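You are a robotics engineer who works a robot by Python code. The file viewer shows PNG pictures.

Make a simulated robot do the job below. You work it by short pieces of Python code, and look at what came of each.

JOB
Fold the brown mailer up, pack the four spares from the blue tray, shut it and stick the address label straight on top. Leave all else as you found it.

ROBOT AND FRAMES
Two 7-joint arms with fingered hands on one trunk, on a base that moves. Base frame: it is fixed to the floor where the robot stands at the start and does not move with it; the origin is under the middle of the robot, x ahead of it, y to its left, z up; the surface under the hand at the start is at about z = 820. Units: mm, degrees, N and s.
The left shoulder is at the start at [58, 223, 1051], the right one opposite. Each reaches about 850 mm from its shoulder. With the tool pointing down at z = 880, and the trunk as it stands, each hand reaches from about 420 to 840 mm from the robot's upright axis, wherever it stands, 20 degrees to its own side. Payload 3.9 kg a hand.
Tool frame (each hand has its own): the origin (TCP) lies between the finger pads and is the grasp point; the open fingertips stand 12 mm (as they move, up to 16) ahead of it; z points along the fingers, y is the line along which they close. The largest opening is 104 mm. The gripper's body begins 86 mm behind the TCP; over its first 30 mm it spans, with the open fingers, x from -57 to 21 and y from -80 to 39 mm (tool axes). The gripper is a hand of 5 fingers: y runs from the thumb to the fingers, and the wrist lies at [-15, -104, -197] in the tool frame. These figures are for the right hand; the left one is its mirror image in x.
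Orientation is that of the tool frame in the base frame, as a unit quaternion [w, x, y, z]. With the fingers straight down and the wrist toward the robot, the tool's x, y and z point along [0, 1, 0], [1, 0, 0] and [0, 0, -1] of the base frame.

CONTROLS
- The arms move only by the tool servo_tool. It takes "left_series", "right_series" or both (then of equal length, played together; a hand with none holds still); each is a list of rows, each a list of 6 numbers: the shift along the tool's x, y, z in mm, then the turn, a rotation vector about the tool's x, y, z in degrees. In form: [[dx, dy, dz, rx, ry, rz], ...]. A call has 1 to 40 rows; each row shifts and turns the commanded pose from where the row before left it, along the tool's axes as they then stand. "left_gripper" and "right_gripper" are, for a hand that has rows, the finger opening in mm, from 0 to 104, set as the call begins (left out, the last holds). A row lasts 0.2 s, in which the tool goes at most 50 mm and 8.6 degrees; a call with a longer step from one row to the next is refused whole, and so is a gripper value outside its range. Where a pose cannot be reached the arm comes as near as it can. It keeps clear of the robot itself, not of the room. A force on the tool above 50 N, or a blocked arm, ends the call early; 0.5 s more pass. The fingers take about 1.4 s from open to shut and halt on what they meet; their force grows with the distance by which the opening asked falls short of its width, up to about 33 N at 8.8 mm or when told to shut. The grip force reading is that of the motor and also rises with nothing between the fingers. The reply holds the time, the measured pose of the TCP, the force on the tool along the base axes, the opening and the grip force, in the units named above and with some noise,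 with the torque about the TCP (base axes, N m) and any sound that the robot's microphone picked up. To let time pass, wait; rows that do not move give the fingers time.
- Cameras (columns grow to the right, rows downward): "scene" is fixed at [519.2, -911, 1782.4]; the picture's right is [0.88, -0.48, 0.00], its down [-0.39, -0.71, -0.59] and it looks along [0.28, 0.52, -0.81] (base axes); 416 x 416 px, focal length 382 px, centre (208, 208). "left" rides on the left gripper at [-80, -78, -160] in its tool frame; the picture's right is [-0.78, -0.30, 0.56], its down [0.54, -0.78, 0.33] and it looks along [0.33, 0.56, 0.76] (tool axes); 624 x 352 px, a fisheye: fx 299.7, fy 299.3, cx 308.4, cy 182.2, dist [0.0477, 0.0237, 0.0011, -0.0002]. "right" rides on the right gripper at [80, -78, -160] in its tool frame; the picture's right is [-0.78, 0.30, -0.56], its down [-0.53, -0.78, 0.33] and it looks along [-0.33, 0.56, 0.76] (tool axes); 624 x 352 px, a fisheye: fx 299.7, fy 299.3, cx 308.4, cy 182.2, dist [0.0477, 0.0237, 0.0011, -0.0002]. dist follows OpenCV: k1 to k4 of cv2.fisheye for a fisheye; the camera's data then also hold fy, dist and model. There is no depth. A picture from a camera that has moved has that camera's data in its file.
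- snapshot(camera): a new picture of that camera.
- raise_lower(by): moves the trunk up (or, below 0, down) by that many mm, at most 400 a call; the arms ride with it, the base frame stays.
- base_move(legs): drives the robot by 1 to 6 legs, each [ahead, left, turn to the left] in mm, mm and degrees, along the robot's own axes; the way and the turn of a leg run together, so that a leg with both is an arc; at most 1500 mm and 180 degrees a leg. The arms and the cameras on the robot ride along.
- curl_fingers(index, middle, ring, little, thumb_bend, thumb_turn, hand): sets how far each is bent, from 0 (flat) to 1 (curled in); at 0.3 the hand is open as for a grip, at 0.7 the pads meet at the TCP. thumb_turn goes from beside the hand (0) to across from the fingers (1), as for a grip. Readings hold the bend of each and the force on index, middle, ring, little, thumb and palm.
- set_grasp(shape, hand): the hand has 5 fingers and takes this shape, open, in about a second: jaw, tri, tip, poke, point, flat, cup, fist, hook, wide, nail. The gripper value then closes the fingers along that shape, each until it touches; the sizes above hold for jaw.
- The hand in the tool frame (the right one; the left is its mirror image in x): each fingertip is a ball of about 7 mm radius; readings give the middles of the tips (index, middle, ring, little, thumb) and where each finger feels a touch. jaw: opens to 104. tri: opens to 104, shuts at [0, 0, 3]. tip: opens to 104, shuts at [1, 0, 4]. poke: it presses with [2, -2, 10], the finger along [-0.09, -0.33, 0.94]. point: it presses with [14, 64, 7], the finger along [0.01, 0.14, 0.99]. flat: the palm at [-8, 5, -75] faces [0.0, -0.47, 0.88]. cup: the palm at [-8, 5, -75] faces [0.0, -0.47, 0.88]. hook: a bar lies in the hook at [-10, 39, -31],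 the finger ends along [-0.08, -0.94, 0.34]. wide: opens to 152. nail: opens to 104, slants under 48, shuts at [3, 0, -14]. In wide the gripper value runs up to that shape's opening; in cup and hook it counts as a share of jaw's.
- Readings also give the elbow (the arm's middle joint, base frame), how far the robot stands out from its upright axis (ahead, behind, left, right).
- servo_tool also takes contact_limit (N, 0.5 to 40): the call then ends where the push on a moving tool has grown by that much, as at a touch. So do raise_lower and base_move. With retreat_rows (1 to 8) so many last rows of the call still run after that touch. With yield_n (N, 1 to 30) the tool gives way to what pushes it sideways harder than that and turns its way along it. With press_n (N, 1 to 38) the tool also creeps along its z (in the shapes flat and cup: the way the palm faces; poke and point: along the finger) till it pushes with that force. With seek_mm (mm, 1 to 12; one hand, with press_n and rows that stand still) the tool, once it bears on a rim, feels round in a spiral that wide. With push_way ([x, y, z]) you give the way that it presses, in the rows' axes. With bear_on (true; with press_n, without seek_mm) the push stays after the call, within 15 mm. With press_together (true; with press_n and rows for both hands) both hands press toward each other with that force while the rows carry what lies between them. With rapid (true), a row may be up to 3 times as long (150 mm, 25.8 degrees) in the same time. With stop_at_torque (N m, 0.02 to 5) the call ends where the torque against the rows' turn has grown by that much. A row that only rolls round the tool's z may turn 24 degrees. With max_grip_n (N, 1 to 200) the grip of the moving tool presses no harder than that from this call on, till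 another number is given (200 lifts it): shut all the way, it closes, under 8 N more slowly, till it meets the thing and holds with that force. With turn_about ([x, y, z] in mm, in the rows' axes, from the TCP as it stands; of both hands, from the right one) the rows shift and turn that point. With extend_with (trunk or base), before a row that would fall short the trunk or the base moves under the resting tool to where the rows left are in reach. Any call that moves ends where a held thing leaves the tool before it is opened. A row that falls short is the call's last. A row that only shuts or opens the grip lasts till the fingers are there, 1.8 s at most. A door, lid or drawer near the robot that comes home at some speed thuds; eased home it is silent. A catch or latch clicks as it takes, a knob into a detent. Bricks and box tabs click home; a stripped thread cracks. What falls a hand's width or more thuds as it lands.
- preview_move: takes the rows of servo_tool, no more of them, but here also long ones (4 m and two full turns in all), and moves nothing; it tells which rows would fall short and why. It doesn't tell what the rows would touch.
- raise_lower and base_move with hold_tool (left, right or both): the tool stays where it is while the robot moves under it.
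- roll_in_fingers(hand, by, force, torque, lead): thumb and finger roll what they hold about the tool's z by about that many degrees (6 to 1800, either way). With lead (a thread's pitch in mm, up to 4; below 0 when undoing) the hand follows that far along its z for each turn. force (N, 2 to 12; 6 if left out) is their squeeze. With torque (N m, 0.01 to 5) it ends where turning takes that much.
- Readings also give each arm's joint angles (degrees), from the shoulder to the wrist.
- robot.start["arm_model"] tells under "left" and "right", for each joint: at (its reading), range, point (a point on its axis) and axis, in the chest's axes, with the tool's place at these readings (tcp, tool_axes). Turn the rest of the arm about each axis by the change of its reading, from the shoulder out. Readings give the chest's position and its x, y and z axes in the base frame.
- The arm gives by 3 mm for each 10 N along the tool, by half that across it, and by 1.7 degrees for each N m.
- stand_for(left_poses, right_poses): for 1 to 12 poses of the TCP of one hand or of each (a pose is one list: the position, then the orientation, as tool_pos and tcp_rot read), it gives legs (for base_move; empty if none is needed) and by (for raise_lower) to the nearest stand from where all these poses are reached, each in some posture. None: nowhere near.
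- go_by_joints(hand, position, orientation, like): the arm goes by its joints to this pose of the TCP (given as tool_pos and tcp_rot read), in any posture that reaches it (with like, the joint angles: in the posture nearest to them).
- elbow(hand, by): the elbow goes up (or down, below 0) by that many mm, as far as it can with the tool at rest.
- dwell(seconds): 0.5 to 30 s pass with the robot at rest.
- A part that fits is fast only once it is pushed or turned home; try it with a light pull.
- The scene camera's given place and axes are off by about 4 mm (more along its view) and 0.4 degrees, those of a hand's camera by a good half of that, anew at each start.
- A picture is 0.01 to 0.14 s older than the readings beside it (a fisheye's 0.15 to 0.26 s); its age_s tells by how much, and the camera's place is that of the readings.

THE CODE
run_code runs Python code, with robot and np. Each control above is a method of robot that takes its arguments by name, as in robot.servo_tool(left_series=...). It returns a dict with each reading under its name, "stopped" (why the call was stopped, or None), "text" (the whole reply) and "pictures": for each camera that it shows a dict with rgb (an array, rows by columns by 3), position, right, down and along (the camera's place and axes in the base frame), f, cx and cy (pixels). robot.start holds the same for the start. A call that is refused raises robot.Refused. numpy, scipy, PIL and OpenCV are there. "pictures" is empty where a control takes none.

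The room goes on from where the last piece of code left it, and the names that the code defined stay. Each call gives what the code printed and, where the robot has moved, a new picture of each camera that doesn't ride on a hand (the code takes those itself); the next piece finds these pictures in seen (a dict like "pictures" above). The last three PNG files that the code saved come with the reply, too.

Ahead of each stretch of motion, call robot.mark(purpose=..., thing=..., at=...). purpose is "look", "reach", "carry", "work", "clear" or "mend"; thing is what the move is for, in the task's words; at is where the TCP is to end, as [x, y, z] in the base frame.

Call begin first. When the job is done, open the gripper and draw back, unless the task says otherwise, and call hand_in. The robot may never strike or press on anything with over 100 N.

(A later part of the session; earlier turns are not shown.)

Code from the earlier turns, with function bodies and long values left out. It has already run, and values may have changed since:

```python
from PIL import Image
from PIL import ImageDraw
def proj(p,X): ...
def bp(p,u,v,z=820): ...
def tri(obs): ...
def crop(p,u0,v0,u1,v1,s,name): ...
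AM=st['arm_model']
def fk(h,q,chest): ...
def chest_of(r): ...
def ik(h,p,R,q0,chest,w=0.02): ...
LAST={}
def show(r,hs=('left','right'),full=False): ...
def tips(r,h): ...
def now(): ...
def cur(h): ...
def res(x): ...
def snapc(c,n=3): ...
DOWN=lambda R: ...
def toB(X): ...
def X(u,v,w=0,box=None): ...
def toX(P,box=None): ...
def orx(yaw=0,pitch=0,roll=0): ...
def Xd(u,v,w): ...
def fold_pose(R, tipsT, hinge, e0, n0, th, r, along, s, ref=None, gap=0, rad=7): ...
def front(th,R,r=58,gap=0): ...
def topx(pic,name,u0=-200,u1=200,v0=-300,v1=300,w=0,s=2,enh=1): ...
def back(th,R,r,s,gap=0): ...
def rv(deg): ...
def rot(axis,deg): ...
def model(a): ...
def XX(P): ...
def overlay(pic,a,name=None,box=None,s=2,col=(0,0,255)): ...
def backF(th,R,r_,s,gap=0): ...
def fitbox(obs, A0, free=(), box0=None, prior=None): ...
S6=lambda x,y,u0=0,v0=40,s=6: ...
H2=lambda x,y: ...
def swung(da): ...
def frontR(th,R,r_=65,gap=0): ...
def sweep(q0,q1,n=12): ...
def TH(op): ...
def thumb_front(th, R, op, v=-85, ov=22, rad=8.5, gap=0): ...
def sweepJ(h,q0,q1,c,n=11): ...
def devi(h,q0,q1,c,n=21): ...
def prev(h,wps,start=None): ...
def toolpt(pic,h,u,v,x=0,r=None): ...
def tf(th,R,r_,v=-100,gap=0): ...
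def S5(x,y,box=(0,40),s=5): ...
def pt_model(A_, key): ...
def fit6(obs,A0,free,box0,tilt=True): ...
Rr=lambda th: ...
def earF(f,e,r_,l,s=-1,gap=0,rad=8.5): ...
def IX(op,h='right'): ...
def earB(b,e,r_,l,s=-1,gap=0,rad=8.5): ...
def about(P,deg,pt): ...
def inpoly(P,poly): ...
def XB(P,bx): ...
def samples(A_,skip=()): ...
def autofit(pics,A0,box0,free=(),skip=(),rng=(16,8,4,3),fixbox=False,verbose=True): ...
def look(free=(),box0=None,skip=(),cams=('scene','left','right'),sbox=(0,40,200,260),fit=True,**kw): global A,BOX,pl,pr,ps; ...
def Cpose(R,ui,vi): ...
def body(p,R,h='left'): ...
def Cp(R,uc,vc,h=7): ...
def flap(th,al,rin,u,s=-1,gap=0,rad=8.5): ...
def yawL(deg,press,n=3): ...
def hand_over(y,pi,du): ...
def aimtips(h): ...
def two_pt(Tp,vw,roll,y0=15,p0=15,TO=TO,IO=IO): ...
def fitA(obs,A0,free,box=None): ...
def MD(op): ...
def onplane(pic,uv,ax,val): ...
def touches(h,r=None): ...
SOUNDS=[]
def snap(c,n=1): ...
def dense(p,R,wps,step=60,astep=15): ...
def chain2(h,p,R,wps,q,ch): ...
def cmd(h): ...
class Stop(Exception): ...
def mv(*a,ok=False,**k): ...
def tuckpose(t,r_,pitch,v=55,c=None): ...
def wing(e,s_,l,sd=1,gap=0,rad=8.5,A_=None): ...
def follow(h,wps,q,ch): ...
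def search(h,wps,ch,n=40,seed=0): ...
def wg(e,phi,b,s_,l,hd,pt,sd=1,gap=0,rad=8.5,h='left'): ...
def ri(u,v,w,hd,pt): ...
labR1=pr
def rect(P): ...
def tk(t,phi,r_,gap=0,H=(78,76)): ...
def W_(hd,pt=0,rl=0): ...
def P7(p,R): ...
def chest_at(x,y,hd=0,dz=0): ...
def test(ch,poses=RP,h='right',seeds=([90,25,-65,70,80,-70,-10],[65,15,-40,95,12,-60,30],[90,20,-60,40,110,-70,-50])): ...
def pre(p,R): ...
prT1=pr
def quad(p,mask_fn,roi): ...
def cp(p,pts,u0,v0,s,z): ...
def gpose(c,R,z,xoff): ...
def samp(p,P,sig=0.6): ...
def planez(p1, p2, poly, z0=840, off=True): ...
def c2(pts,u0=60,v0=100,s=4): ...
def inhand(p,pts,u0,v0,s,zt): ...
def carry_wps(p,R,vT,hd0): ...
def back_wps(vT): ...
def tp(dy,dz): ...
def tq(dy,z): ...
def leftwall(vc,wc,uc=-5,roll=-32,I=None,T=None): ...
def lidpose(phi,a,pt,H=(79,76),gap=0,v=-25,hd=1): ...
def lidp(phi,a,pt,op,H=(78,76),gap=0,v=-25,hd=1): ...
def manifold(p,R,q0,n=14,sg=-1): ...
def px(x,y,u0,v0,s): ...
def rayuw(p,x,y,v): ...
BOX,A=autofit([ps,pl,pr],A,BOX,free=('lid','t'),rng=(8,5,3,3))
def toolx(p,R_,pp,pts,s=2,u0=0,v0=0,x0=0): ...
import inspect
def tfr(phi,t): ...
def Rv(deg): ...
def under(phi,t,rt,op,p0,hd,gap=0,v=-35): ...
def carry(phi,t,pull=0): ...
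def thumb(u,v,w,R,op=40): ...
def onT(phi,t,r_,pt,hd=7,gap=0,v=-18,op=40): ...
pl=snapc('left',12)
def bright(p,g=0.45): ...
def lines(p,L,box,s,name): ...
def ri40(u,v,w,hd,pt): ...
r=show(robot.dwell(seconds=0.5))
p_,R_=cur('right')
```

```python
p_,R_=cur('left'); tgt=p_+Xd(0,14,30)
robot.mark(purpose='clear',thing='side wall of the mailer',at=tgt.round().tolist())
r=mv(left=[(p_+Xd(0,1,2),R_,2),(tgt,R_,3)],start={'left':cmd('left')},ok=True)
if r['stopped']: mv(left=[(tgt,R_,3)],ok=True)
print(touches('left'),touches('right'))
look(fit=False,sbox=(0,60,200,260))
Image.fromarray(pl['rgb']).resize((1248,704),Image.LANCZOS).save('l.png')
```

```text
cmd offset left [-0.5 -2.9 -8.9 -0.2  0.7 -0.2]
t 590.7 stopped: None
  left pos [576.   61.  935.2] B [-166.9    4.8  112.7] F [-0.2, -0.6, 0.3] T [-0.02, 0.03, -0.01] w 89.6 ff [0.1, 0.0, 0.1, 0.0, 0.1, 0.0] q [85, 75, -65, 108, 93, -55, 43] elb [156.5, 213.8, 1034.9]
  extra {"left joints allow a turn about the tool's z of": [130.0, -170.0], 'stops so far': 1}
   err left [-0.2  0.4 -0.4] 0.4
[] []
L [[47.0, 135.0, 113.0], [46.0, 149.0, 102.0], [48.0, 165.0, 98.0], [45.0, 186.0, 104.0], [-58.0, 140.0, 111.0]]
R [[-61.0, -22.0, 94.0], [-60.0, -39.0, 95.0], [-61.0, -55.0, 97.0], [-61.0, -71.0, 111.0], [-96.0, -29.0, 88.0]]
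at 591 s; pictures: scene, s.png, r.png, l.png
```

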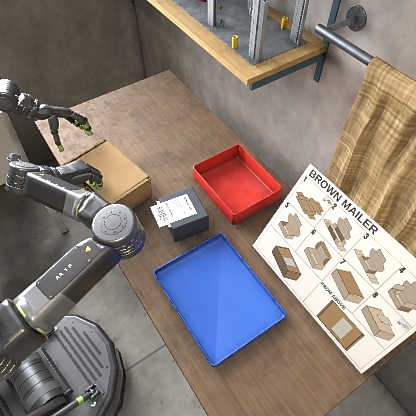

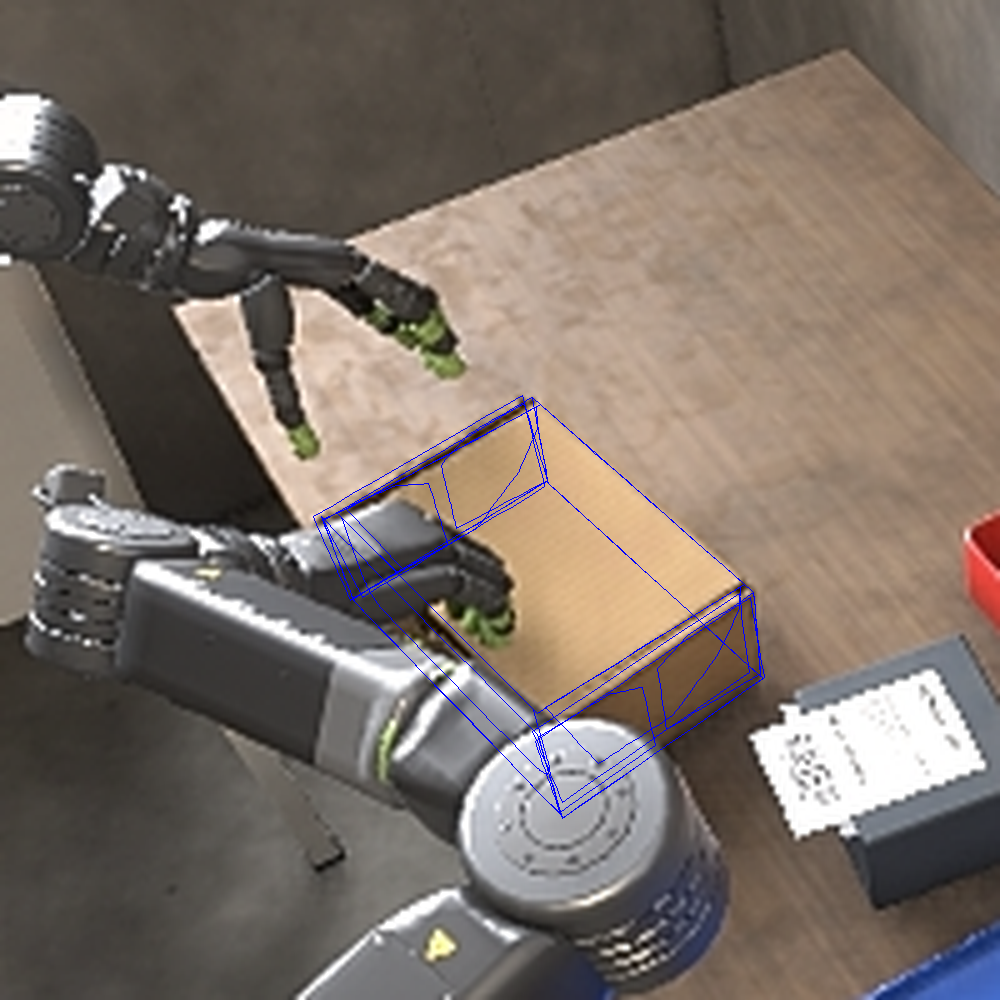

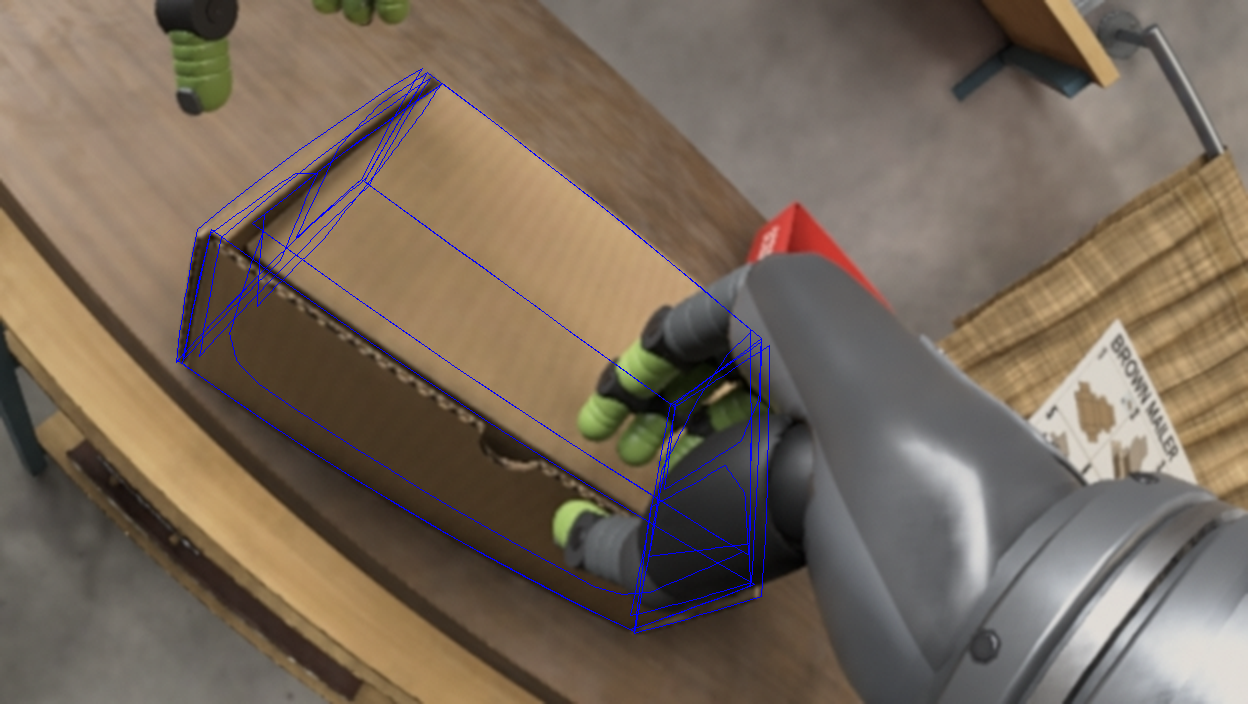

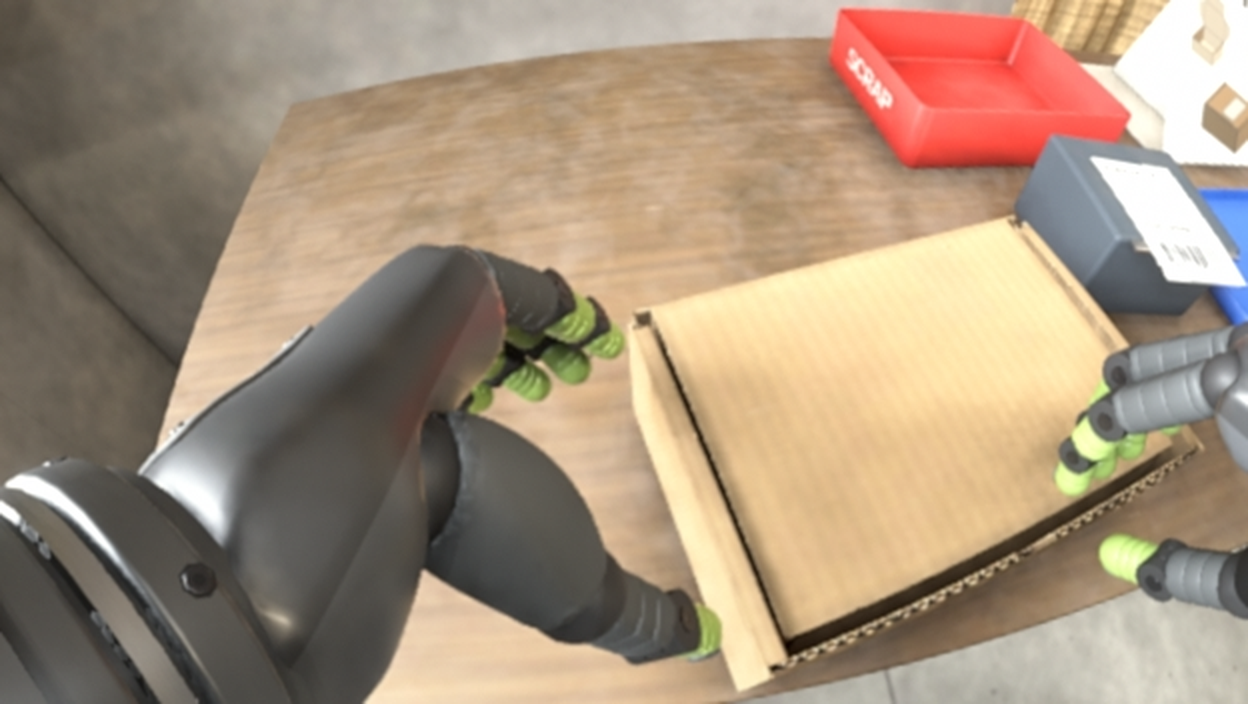

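```python
ps=snapc('scene',8); pl=snapc('left',8); pr=snapc('right',4)
crop(pl,490,50,624,180,8,'a.png'); crop(ps,135,175,225,255,12,'b.png'); crop(ps,250,160,416,380,5,'c.png')
for n in ('labR1','labR2','labL1','prT1'):
    p=globals()[n]; print(n,np.round(p['position']),proj(p,np.array([[740,-300,895.]])).round())
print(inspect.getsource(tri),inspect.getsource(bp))
```

```text
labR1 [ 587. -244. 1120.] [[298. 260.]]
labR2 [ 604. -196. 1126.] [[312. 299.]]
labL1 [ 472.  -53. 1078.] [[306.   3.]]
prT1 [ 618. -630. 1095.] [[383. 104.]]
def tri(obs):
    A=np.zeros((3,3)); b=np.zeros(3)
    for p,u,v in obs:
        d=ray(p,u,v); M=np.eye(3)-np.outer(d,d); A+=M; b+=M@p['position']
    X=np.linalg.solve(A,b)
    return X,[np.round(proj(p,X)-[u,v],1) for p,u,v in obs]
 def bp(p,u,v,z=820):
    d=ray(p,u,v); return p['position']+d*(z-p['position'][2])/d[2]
at 591 s; pictures: a.png, b.png, c.png
```

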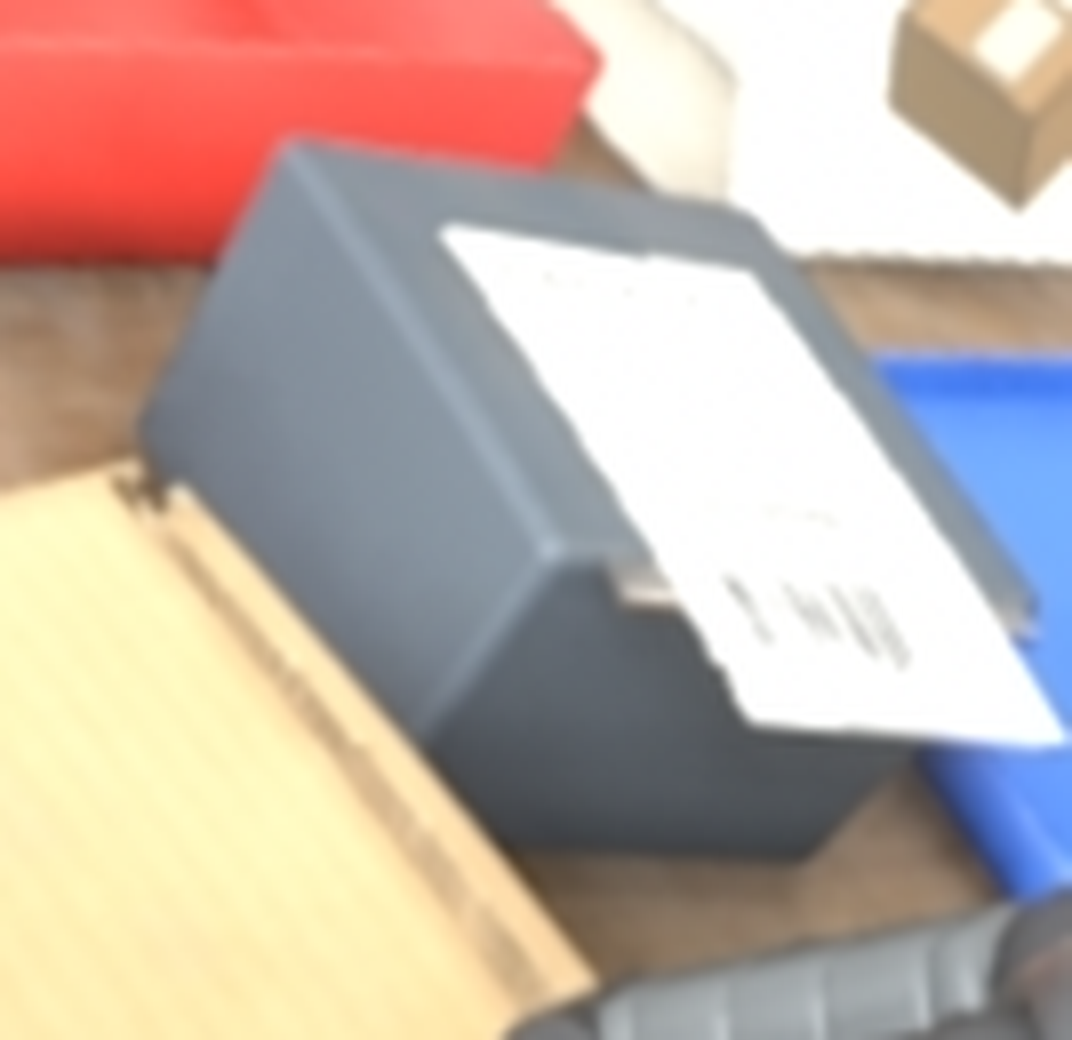

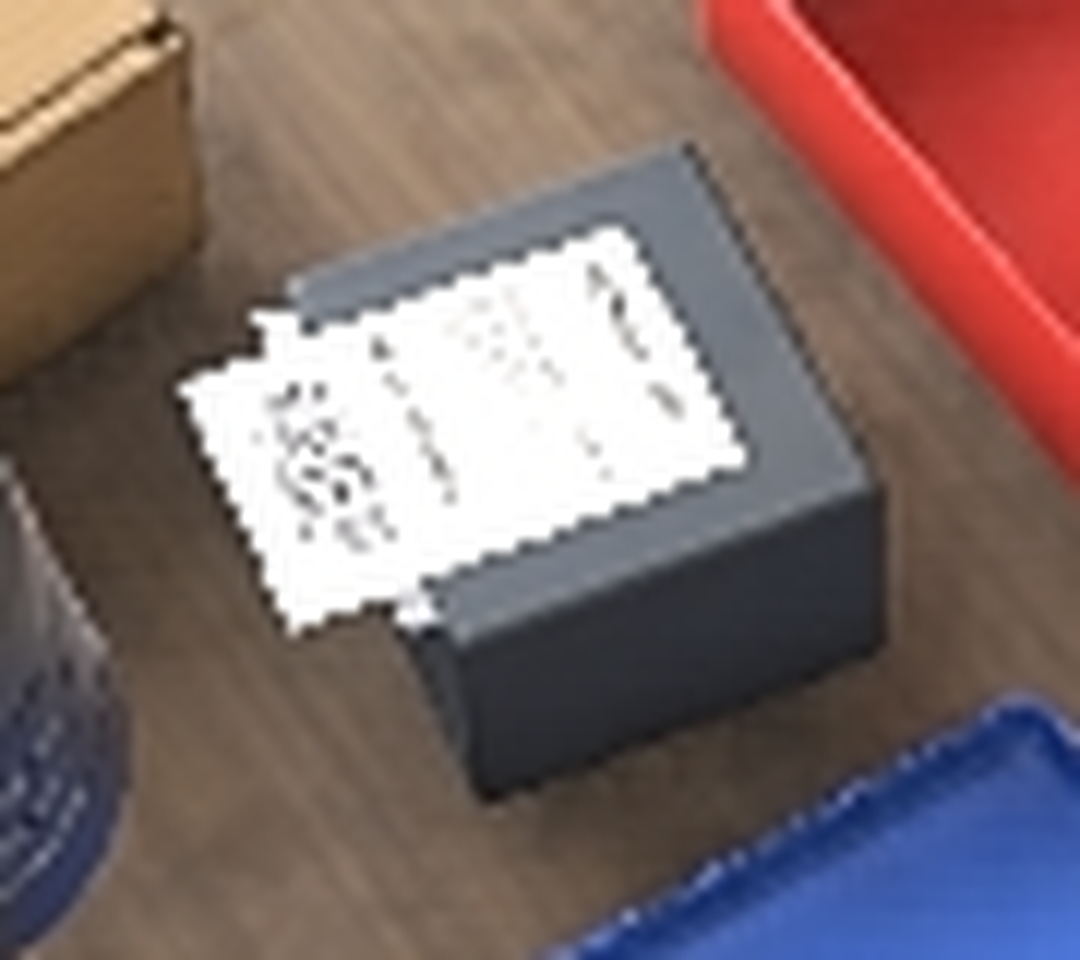

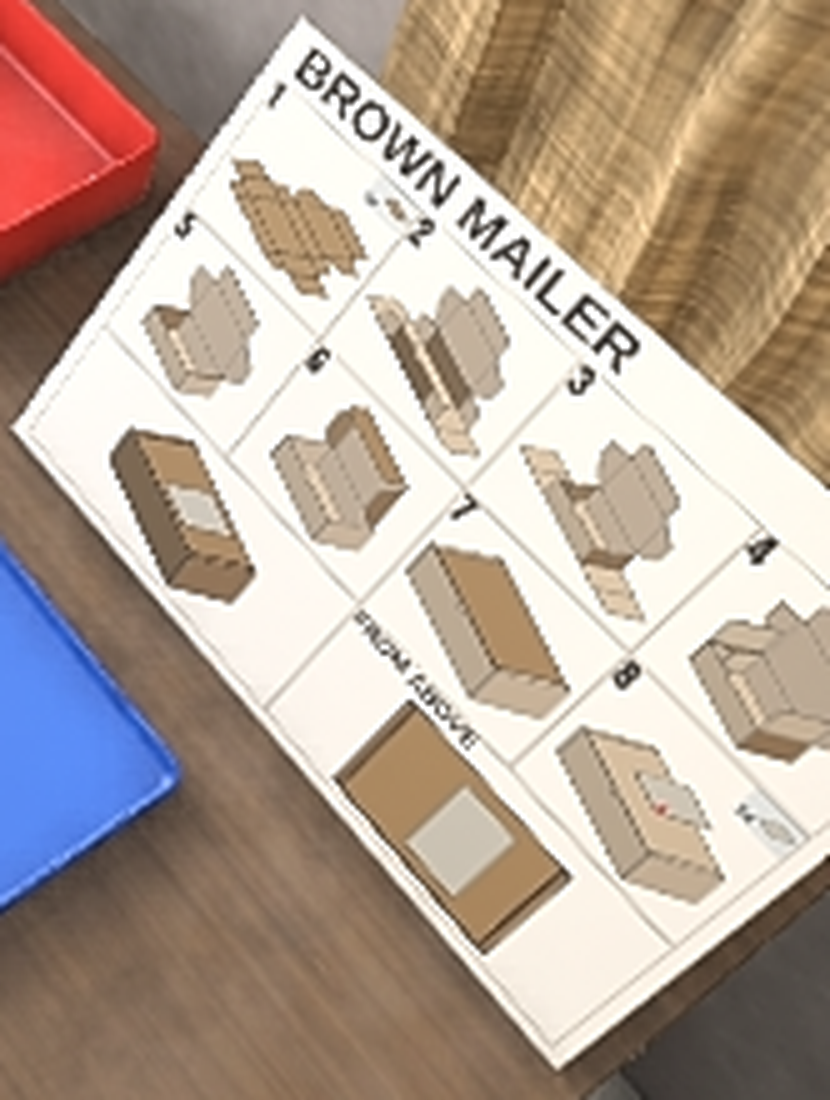

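```python
crop(labR1,220,170,400,340,6,'a.png'); crop(prT1,310,50,460,170,7,'b.png')
cs=[(178,387),(292,635),(750,463),(620,222)]; cl=[(748,722),(1075,745),(752,273),(440,226)]
for a,b in zip(cs,cl):
    print(tri([(ps,135+a[0]/12-.5,175+a[1]/12-.5),(pl,490+b[0]/8-.5,50+b[1]/8-.5)]))
print('plate',tri([(ps,135+250/12-.5,175+313/12-.5),(pl,490+622/8-.5,50+603/8-.5)]),tri([(ps,135+400/12-.5,175+625/12-.5),(pl,490+1040/8-.5,50+640/8-.5)]))
print('disp',tri([(ps,135+288/12-.5,175+283/12-.5),(pl,490+548/8-.5,50+548/8-.5)]),tri([(ps,135+690/12-.5,175+143/12-.5),(pl,490+288/8-.5,50+140/8-.5)]))
```

```text
(array([ 683.26736719, -261.19004927,  895.58285315]), [array([-0.2,  0.2]), array([-0.3, -0.6])])
(array([ 677.97600234, -339.05634254,  895.66759757]), [array([-0.2,  0.2]), array([-0.2, -0.5])])
(array([ 792.71405564, -347.49240258,  896.49909261]), [array([-0.2,  0.3]), array([-0.3, -0.6])])
(array([ 797.62699732, -269.16052543,  897.7079551 ]), [array([-0.3,  0.4]), array([-0.4, -0.9])])
plate (array([ 707.11881865, -249.67048993,  896.09371985]), [array([-0.2,  0.3]), array([-0.4, -0.8])]) (array([ 700.56548066, -349.04564611,  896.25444789]), [array([-0.3,  0.3]), array([-0.3, -0.7])])
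disp (array([ 719.89931595, -243.95955018,  894.14241107]), [array([-0.1,  0.1]), array([-0.2, -0.4])]) (array([ 825.28558032, -252.8350382 ,  894.46709603]), [array([-0.2,  0.4]), array([-0.5, -0.9])])
at 591 s; pictures: a.png, b.png
```

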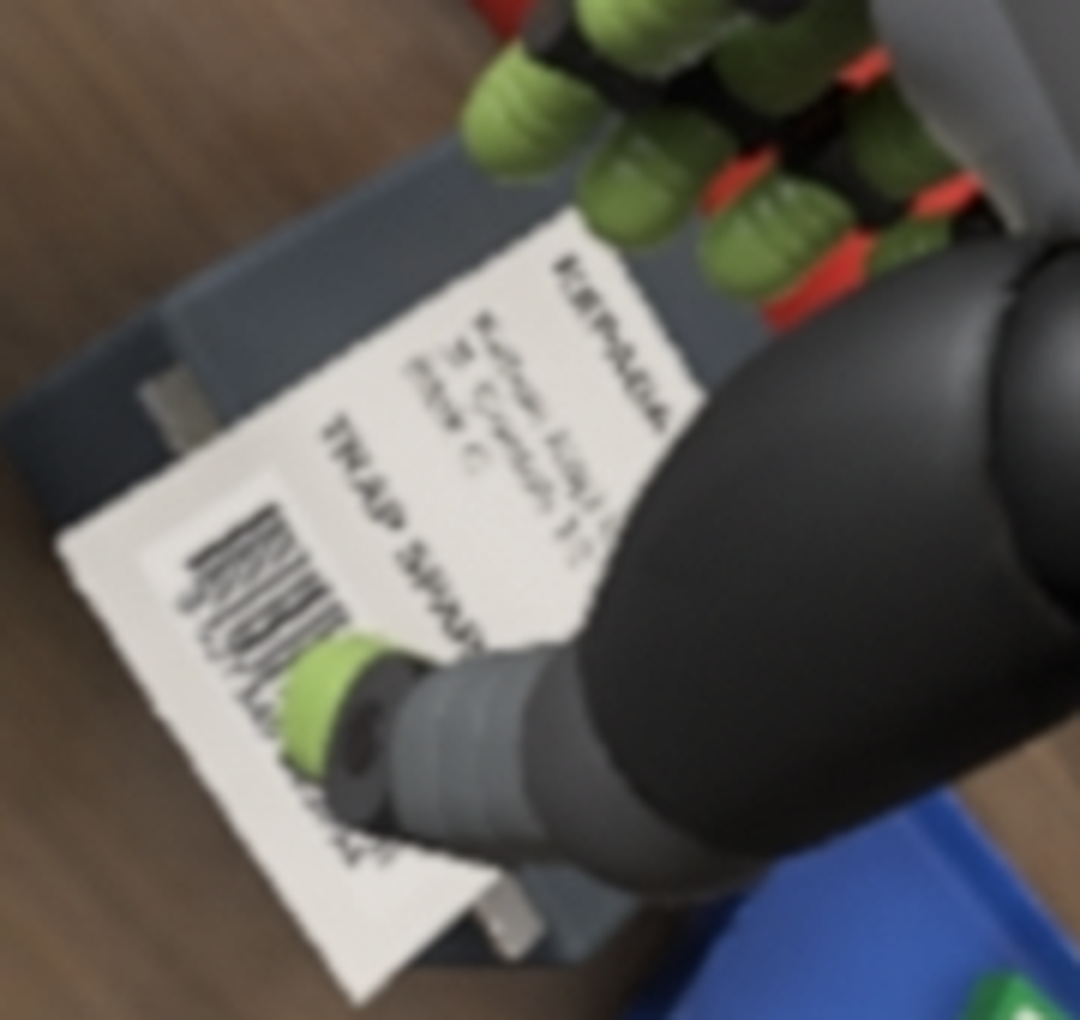

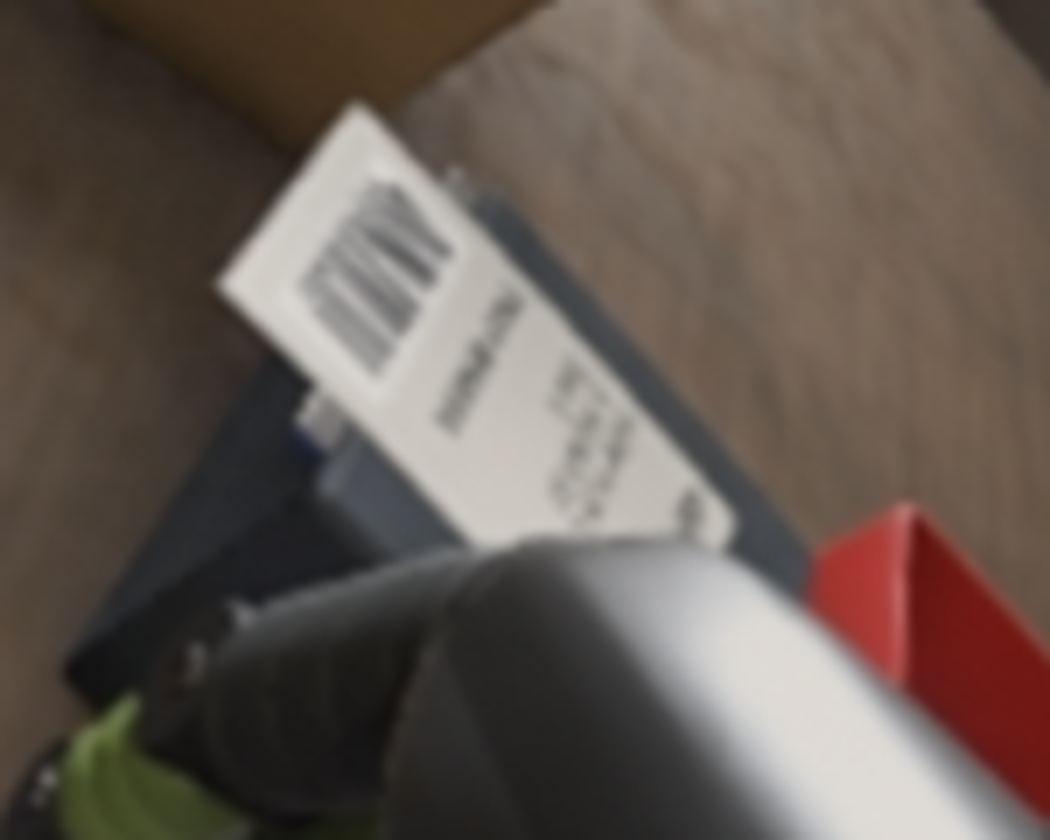

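```python
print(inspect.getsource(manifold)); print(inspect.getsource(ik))
print([j['range'] for j in robot.start['arm_model']['right']['joints']] if 'joints' in robot.start['arm_model']['right'] else robot.start['arm_model']['right'])
LF=np.array([680.6,-300.1,895.8]); LH=-4.1
ld=np.array([np.cos(np.radians(LH)),np.sin(np.radians(LH)),0])
r=LAST['r']; ch=chest_of(r); q0=np.array(r['right_joint angles']); print(q0)
print(X(0,0,75),X(-47,0,95))
for hd in (5,20):
    R=W_(hd,70); p=LF+ld*12
    print('pick',hd); print(manifold('right',p,R,ch) if True else '')
```

```text
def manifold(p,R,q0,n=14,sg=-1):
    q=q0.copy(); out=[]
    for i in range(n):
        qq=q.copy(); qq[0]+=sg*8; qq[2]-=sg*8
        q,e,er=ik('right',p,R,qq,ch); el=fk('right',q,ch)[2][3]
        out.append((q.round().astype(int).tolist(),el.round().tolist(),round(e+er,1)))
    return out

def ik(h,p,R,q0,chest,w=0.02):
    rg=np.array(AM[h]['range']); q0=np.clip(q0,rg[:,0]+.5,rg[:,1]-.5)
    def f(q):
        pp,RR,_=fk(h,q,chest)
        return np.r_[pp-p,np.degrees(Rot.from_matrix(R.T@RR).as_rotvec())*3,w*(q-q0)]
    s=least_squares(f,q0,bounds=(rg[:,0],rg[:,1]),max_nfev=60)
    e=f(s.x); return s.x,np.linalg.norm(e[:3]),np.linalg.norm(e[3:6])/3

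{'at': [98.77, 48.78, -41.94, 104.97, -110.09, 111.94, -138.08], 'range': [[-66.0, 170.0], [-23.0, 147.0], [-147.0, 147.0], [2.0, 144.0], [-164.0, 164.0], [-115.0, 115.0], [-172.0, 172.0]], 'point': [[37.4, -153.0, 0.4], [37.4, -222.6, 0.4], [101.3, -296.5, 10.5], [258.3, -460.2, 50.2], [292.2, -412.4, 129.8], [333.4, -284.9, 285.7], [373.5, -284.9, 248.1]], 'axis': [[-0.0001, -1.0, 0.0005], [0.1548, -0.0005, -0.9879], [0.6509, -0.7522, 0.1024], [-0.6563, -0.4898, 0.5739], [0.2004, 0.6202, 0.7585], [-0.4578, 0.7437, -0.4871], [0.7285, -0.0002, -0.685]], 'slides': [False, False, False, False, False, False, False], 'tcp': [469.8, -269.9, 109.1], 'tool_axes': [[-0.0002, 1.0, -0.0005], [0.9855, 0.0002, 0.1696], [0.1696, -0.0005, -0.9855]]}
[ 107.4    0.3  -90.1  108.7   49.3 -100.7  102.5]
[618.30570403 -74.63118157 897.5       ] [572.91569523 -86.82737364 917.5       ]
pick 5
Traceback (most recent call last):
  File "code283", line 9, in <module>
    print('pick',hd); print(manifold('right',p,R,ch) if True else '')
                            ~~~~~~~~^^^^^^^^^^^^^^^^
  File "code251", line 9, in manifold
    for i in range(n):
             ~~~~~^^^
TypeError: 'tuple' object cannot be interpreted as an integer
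at 591 s; pictures: none, as the robot has not moved
```

```python
def sols(h,p,R,ch,n=60,seed=0):
    rg=np.array(AM[h]['range']); g=np.random.default_rng(seed); out=[]
    for i in range(n):
        q,e,er=ik(h,p,R,g.uniform(rg[:,0],rg[:,1]),ch,w=0.004)
        if e<1 and er<.5:
            m=np.min(np.r_[q-rg[:,0],rg[:,1]-q]); pts=fk(h,q,ch)[2]
            out.append((q.round().astype(int).tolist(),round(m),pts[3].round().tolist(),pts[5].round().tolist()))
    return sorted(out,key=lambda o:(o[0][5]>0,o[2][2]))
for nm,p,R in (('pick',LF+ld*12,W_(5,70)),('place',X(-46,0,95),W_(24,70))):
    print(nm)
    for s in sols('right',p,R,ch):
        if s[0][5]<0: print(' ',s)
```

```text
pick
  ([13, 1, -30, 119, -76, -39, 62], 24, [285.0, -527.0, 726.0], [474.0, -335.0, 865.0])
  ([13, 1, -30, 119, -76, -40, 62], 24, [287.0, -529.0, 727.0], [474.0, -335.0, 865.0])
  ([8, -8, -23, 119, -78, -29, 57], 15, [250.0, -488.0, 729.0], [474.0, -335.0, 865.0])
  ([7, -12, -21, 119, -79, -25, 55], 11, [236.0, -469.0, 733.0], [474.0, -335.0, 865.0])
  ([20, 12, -39, 119, -72, -53, 67], 25, [338.0, -574.0, 738.0], [474.0, -335.0, 865.0])
  ([4, -22, -15, 119, -78, -14, 48], 1, [208.0, -423.0, 750.0], [474.0, -335.0, 865.0])
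  ([3, -23, -14, 119, -77, -13, 47], 0, [205.0, -417.0, 752.0], [474.0, -335.0, 865.0])
  ([3, -23, -14, 119, -77, -13, 47], 0, [205.0, -417.0, 752.0], [474.0, -335.0, 865.0])
  ([29, 20, -50, 119, -68, -66, 72], 25, [391.0, -608.0, 763.0], [474.0, -335.0, 865.0])
  ([34, 23, -56, 119, -66, -71, 74], 25, [412.0, -619.0, 778.0], [474.0, -335.0, 865.0])
  ([38, 26, -60, 119, -64, -75, 76], 25, [430.0, -626.0, 791.0], [474.0, -335.0, 865.0])
  ([38, 26, -61, 119, -64, -75, 77], 25, [432.0, -627.0, 793.0], [474.0, -335.0, 865.0])
  ([57, 32, -82, 119, -55, -92, 86], 23, [499.0, -637.0, 861.0], [474.0, -335.0, 865.0])
  ([58, 32, -83, 119, -55, -92, 86], 23, [501.0, -637.0, 863.0], [474.0, -335.0, 865.0])
  ([58, 32, -83, 119, -55, -93, 87], 22, [503.0, -637.0, 865.0], [474.0, -335.0, 865.0])
  ([77, 31, -103, 119, -44, -105, 98], 10, [547.0, -621.0, 936.0], [474.0, -335.0, 865.0])
  ([79, 30, -106, 119, -43, -107, 99], 8, [551.0, -617.0, 945.0], [474.0, -335.0, 865.0])
  ([82, 29, -110, 119, -40, -109, 102], 6, [558.0, -610.0, 960.0], [474.0, -335.0, 865.0])
place
  ([22, -11, -57, 107, -79, -48, 62], 12, [308.0, -448.0, 743.0], [378.0, -190.0, 887.0])
  ([22, -10, -57, 107, -79, -49, 62], 13, [310.0, -448.0, 744.0], [378.0, -190.0, 887.0])
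  ([13, -17, -50, 107, -85, -37, 60], 6, [253.0, -427.0, 745.0], [378.0, -190.0, 887.0])
  ([11, -19, -49, 107, -87, -34, 59], 4, [239.0, -421.0, 748.0], [378.0, -190.0, 887.0])
  ([6, -23, -45, 107, -91, -27, 59], 0, [211.0, -407.0, 756.0], [378.0, -190.0, 887.0])
  ([6, -23, -45, 107, -91, -27, 59], 0, [211.0, -407.0, 756.0], [378.0, -190.0, 887.0])
  ([6, -23, -45, 107, -91, -27, 59], 0, [211.0, -407.0, 756.0], [378.0, -190.0, 887.0])
  ([37, -3, -69, 107, -70, -66, 68], 20, [394.0, -468.0, 767.0], [378.0, -190.0, 887.0])
  ([39, -2, -71, 107, -68, -69, 69], 21, [406.0, -469.0, 773.0], [378.0, -190.0, 887.0])
  ([43, -1, -74, 107, -66, -72, 70], 22, [424.0, -471.0, 783.0], [378.0, -190.0, 887.0])
  ([46, 0, -77, 107, -65, -75, 72], 23, [437.0, -472.0, 792.0], [378.0, -190.0, 887.0])
  ([63, 2, -91, 107, -53, -91, 82], 24, [503.0, -465.0, 858.0], [378.0, -190.0, 887.0])
  ([71, 1, -98, 107, -46, -98, 87], 17, [526.0, -455.0, 896.0], [378.0, -190.0, 887.0])
  ([83, -2, -108, 107, -36, -106, 97], 9, [545.0, -434.0, 954.0], [378.0, -190.0, 887.0])
  ([89, -4, -114, 107, -29, -111, 104], 4, [548.0, -419.0, 989.0], [378.0, -190.0, 887.0])
  ([99, -9, -121, 107, -16, -115, 116], 0, [543.0, -392.0, 1041.0], [378.0, -190.0, 887.0])
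at 591 s; pictures: none, as the robot has not moved
```

```python
RL=W_(8,68)
S=[(np.array([565,-185,952.]),W_(14,30)),(np.array([615,-270,935.]),W_(10,54)),(LF-ld*30+[0,0,3],RL)]
prev('right',S)
chain2('right',*cur('right'),S+[(LF+ld*12,RL)],q0,ch)
```

```text
right hand would fall short: row 3 (row 3: joint 3, 6 at its end (1 is at the shoulder); short by 34.0 mm and 8.0 degrees; another posture of the arm reaches the last pose; with extend_with the robot looks for a place from which the rows are in reach)
right fingertips at the last pose, as now bent (base frame): [[660.0, -290.0, 913.0], [663.0, -306.0, 913.0], [662.0, -323.0, 915.0], [653.0, -340.0, 920.0], [647.0, -297.0, 881.0]]
0 [ 565. -185.  952.] [ 112    8  -95  125   37 -110  111] 0.0 0.0 elb [ 566. -483. 1122.] wr [ 385. -245. 1071.]
1 [ 615. -270.  935.] [ 128    2 -134  135   24 -115  147] 0.0 0.0 elb [ 534. -464. 1199.] wr [ 400. -323.  966.]
2 [ 651. -298.  899.] [ 124    1 -147  129   15 -115  153] 12.4 8.5 elb [ 543. -458. 1176.] wr [ 442. -343.  915.]
3 [ 693. -301.  896.] [ 100   23 -129  121  -24 -115  120] 0.0 0.0 elb [ 577. -575. 1044.] wr [ 475. -347.  873.]
at 591 s; pictures: scene
```

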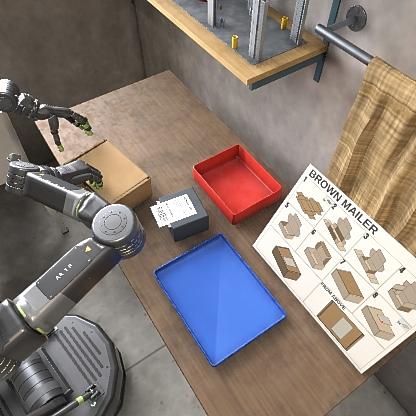

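```python
hb=np.array([np.cos(np.radians(14.6)),np.sin(np.radians(14.6)),0])
def edge_clear(P):
    b=toB(np.array(P,float)); return np.hypot(max(0,-238-b[0]),max(0,b[2]+2.5)) if b[2]>-35 else max(0,-238-b[0])
def shifted(ch,d): return (ch[0]+d,)+tuple(ch[1:])
for back in (0,90):
    ch2=shifted(ch,-back*hb)
    for nm,p,R in (('pre',LF-ld*30,W_(8,68)),('pick',LF+ld*12,W_(8,68)),('place',X(-46,0,100),W_(27,68))):
        ss=[s for s in sols('right',p,R,ch2,n=50) if s[0][5]<0]
        print(back,nm,'min clear',round(min(edge_clear(s[2]) for s in ss)),[(int(s[2][2]),s[0][5],s[1]) for s in ss][::2])
for z in (700,800,900,950): print(z,bp(ps,28,173,z).round(),bp(ps,5,118,z).round())
crop(ps,0,60,130,300,4,'a.png')
```

```text
0 pre min clear 79 [(728, -31, 17), (741, -20, 7), (743, -60, 18), (757, -13, 0), (758, -67, 18), (836, -90, 18), (865, -97, 18), (891, -102, 13), (968, -115, 0)]
0 pick min clear 82 [(739, -51, 23), (742, -17, 5), (753, -58, 23), (794, -72, 23), (874, -90, 23), (878, -91, 23), (977, -107, 8), (1000, -110, 5)]
0 place min clear 61 [(743, -38, 8), (756, -26, 0), (756, -26, 0), (776, -67, 22), (865, -89, 26), (979, -105, 10), (1033, -110, 5)]
90 pre min clear 149 [(736, -39, 24), (752, -15, 1), (783, -63, 33), (792, -66, 33), (871, -83, 32), (883, -85, 30), (950, -96, 19)]
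90 pick min clear 148 [(744, -34, 23), (753, -42, 30), (760, -12, 0), (787, -56, 40), (817, -64, 40), (892, -79, 36), (963, -89, 26), (995, -93, 22)]
90 place min clear 133 [(766, -25, 0), (766, -25, 0), (825, -64, 24), (867, -73, 27), (900, -78, 28), (1005, -91, 24)]
700 [383. 245. 700.] [371. 603. 700.]
800 [396. 138. 800.] [385. 463. 800.]
900 [409.  31. 900.] [398. 323. 900.]
950 [415. -22. 950.] [405. 253. 950.]
at 591 s; pictures: a.png
```

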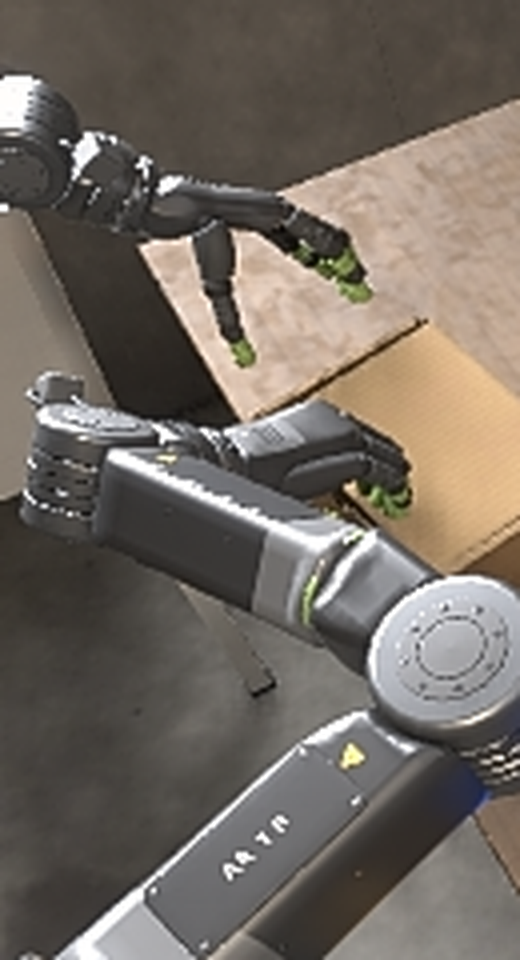

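```python
p_,R_=cur('right')
robot.mark(purpose='reach',thing='address label',at=(LF+ld*12).round().tolist())
r=show(robot.base_move(legs=[[-90,0,0]]))
print([l for l in r['text'].split('\n') if 'base' in l.lower()][:4])
ch=chest_of(r); q0=np.array(r['right_joint angles'])
S=[(np.array([520,-205,945.]),W_(14,32)),(np.array([600,-275,930.]),W_(10,54)),(LF-ld*30+[0,0,3],RL)]
prev('right',S)
chain2('right',*cur('right'),S+[(LF+ld*12,RL)],q0,ch)
A.update(lid=95,f=91,b=86,t=88)
look(free=('lid','f','b'),rng=(6,4,3),sbox=(0,60,200,260))
```

```text
t 592.5 stopped: None
  left pos [491.2  37.4 935.2] B [-253.5  -11.2  112.7] F [0.5, 0.3, 0.0] T [0.0, 0.03, 0.03] w 89.8 ff [0.0, 0.0, 0.0, 0.0, 0.0, 0.0] q [85, 75, -65, 108, 93, -55, 43] elb [69.5, 190.5, 1032.7]
  right pos [ 465.  -144.7  916.4] B [-295.7 -190.3   93.9] F [0.4, 0.2, -0.6] T [0.0, 0.04, 0.0] w 20.4 ff [0.0, 0.0, 0.0, 0.0, 0.1, 0.0] q [107, 0, -90, 109, 49, -101, 102] elb [476.8, -468.7, 1097.1]
  extra {'stops so far': 1}
[]
every row is in reach
right fingertips at the last pose, as now bent (base frame): [[659.0, -290.0, 913.0], [661.0, -307.0, 913.0], [660.0, -323.0, 916.0], [652.0, -341.0, 921.0], [646.0, -298.0, 881.0]]
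0 [ 520. -205.  945.] [ 111   11  -99  121   32 -103  108] 0.0 0.0 elb [ 484. -524. 1116.] wr [ 336. -266. 1057.]
1 [ 600. -275.  930.] [ 110   20 -119  123    1 -105  118] 0.0 0.0 elb [ 489. -577. 1100.] wr [ 385. -328.  961.]
2 [ 651. -298.  899.] [ 104   19 -131  111  -17 -108  126] 0.0 0.0 elb [ 492. -573. 1065.] wr [ 433. -344.  876.]
3 [ 693. -301.  896.] [ 104   20 -131  104  -17 -100  128] 0.0 0.0 elb [ 491. -580. 1066.] wr [ 475. -347.  873.]
box [-136.8 -134.9   10. ] {'lid': 67.0, 'f': 94.0, 'b': 98.9} n [47, 46, 27] med res 0.79
L [[-41.0, 135.0, 113.0], [-41.0, 149.0, 102.0], [-40.0, 165.0, 98.0], [-42.0, 186.0, 104.0], [-146.0, 141.0, 111.0]]
R [[-148.0, -21.0, 94.0], [-148.0, -38.0, 94.0], [-148.0, -54.0, 97.0], [-149.0, -70.0, 111.0], [-184.0, -28.0, 88.0]]
at 593 s; pictures: scene, s.png, l.png, r.png
```

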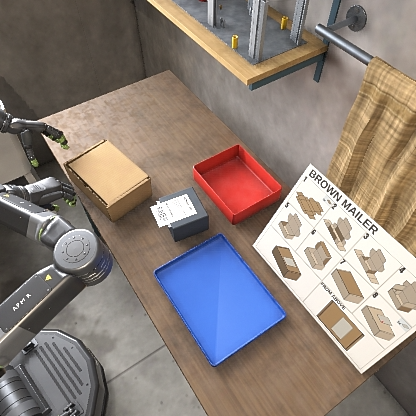

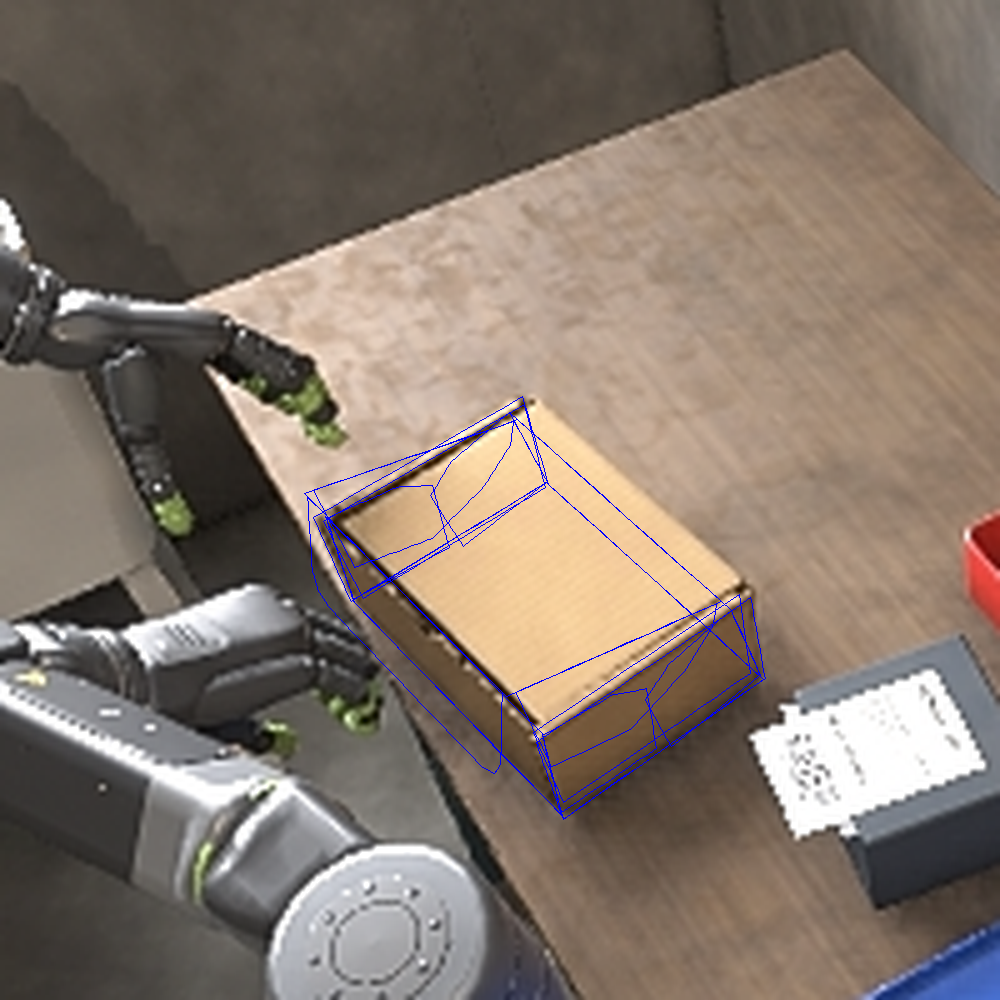

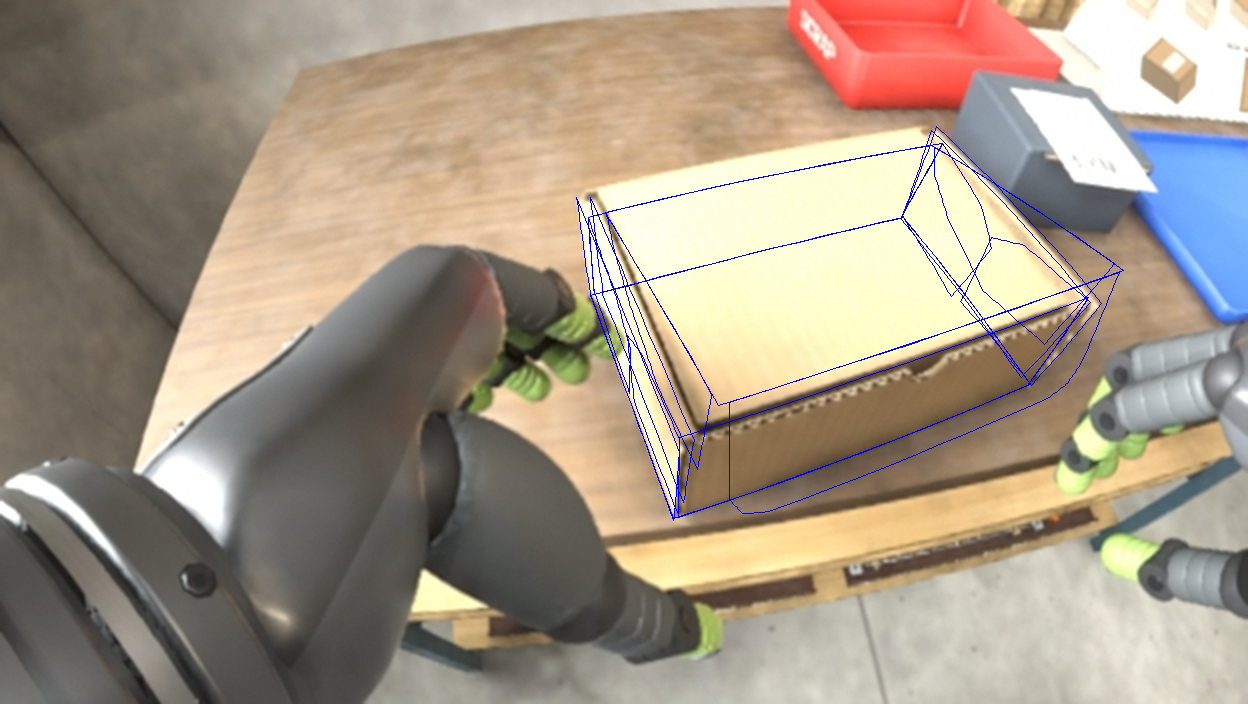

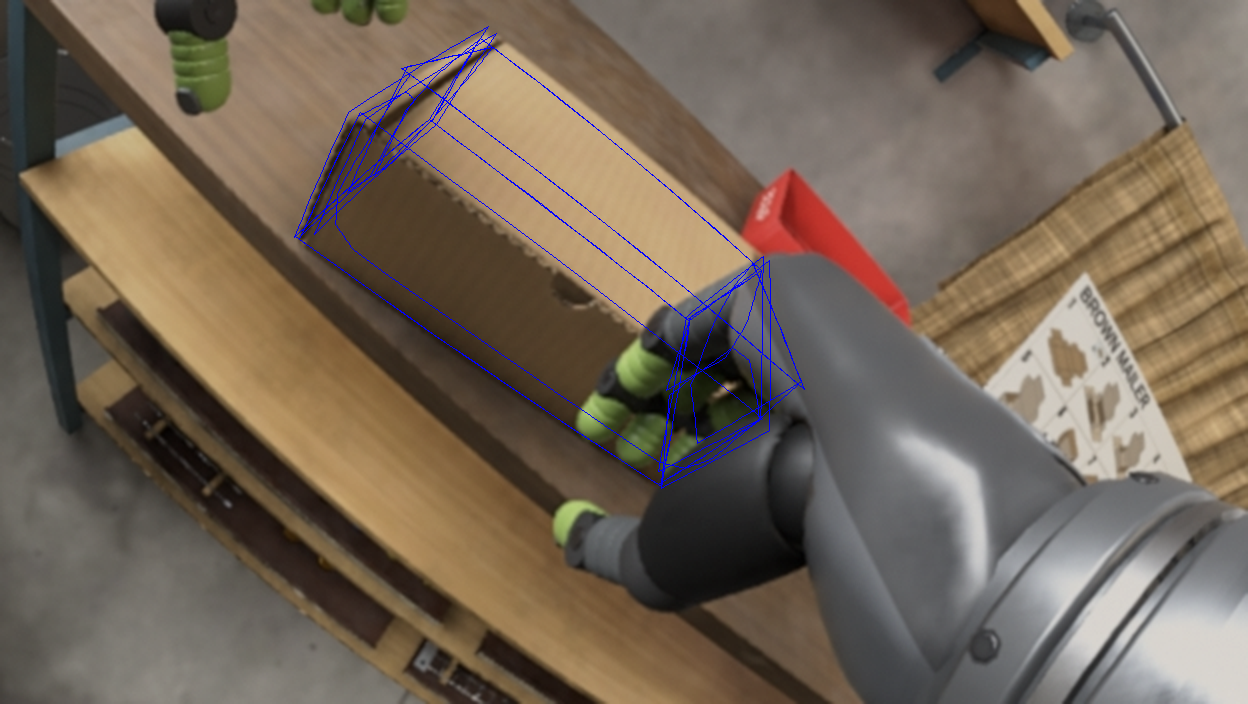

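```python
psC,plC,prC=ps,pl,pr
A.update(lid=95,f=91,b=86,t=88); BOX=(-136.8,-134.5,10.0)
S=[(np.array([520,-210,940.]),W_(14,32)),(np.array([595,-278,925.]),W_(10,54)),(LF-ld*30+[0,0,1],RL)]
robot.mark(purpose='reach',thing='address label',at=(LF+ld*12).round().tolist())
mv(right=S,right_gripper=24)
pr=snapc('right',4); pl=snapc('left',4); ps=snapc('scene',4)
print(tips(LAST['r'],'right').round(1))
LC=np.array([[683.3,-261.2,895.8],[678,-339,895.8],[792.7,-347.5,896],[797.6,-269.2,896]])
def poly(p,P,box,s,name,col=(255,0,0)):
    u0,v0,u1,v1=box; I=Image.fromarray(p['rgb']).crop(box); I=I.resize((I.width*s,I.height*s),Image.LANCZOS); D=ImageDraw.Draw(I)
    for Q in P:
        Q=np.vstack([Q,Q[:1]]); pp=np.vstack([np.linspace(Q[i],Q[i+1],10) for i in range(len(Q)-1)])
        D.line([tuple(x) for x in (proj(p,pp)-[u0,v0]+.5)*s],fill=col)
    I.save(name)
poly(pr,[LC],(150,100,460,352),4,'r.png'); poly(pl,[LC],(440,20,624,170),6,'l.png')
```

```text
t 594.8 stopped: None
  right pos [ 647.6 -297.6  897.1] B [-127.3 -358.7   74.6] F [0.5, -0.4, 0.9] T [-0.03, 0.02, -0.01] w 23.8 ff [0.1, 0.0, 0.0, 0.0, 0.0, 0.0] q [100, 21, -126, 112, -22, -107, 121] elb [495.6, -587.1, 1046.6]
  extra {"right joints allow a turn about the tool's z of": [130.0, -130.0], 'stops so far': 1}
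   err right [-3.1  0.4  0.3] 0.4
[[ 657.6 -290.7  913.5]
 [ 660.  -307.2  912.9]
 [ 658.3 -324.   915.7]
 [ 650.3 -340.2  921. ]
 [ 643.4 -298.3  877.6]]
at 595 s; pictures: scene, r.png, l.png
```

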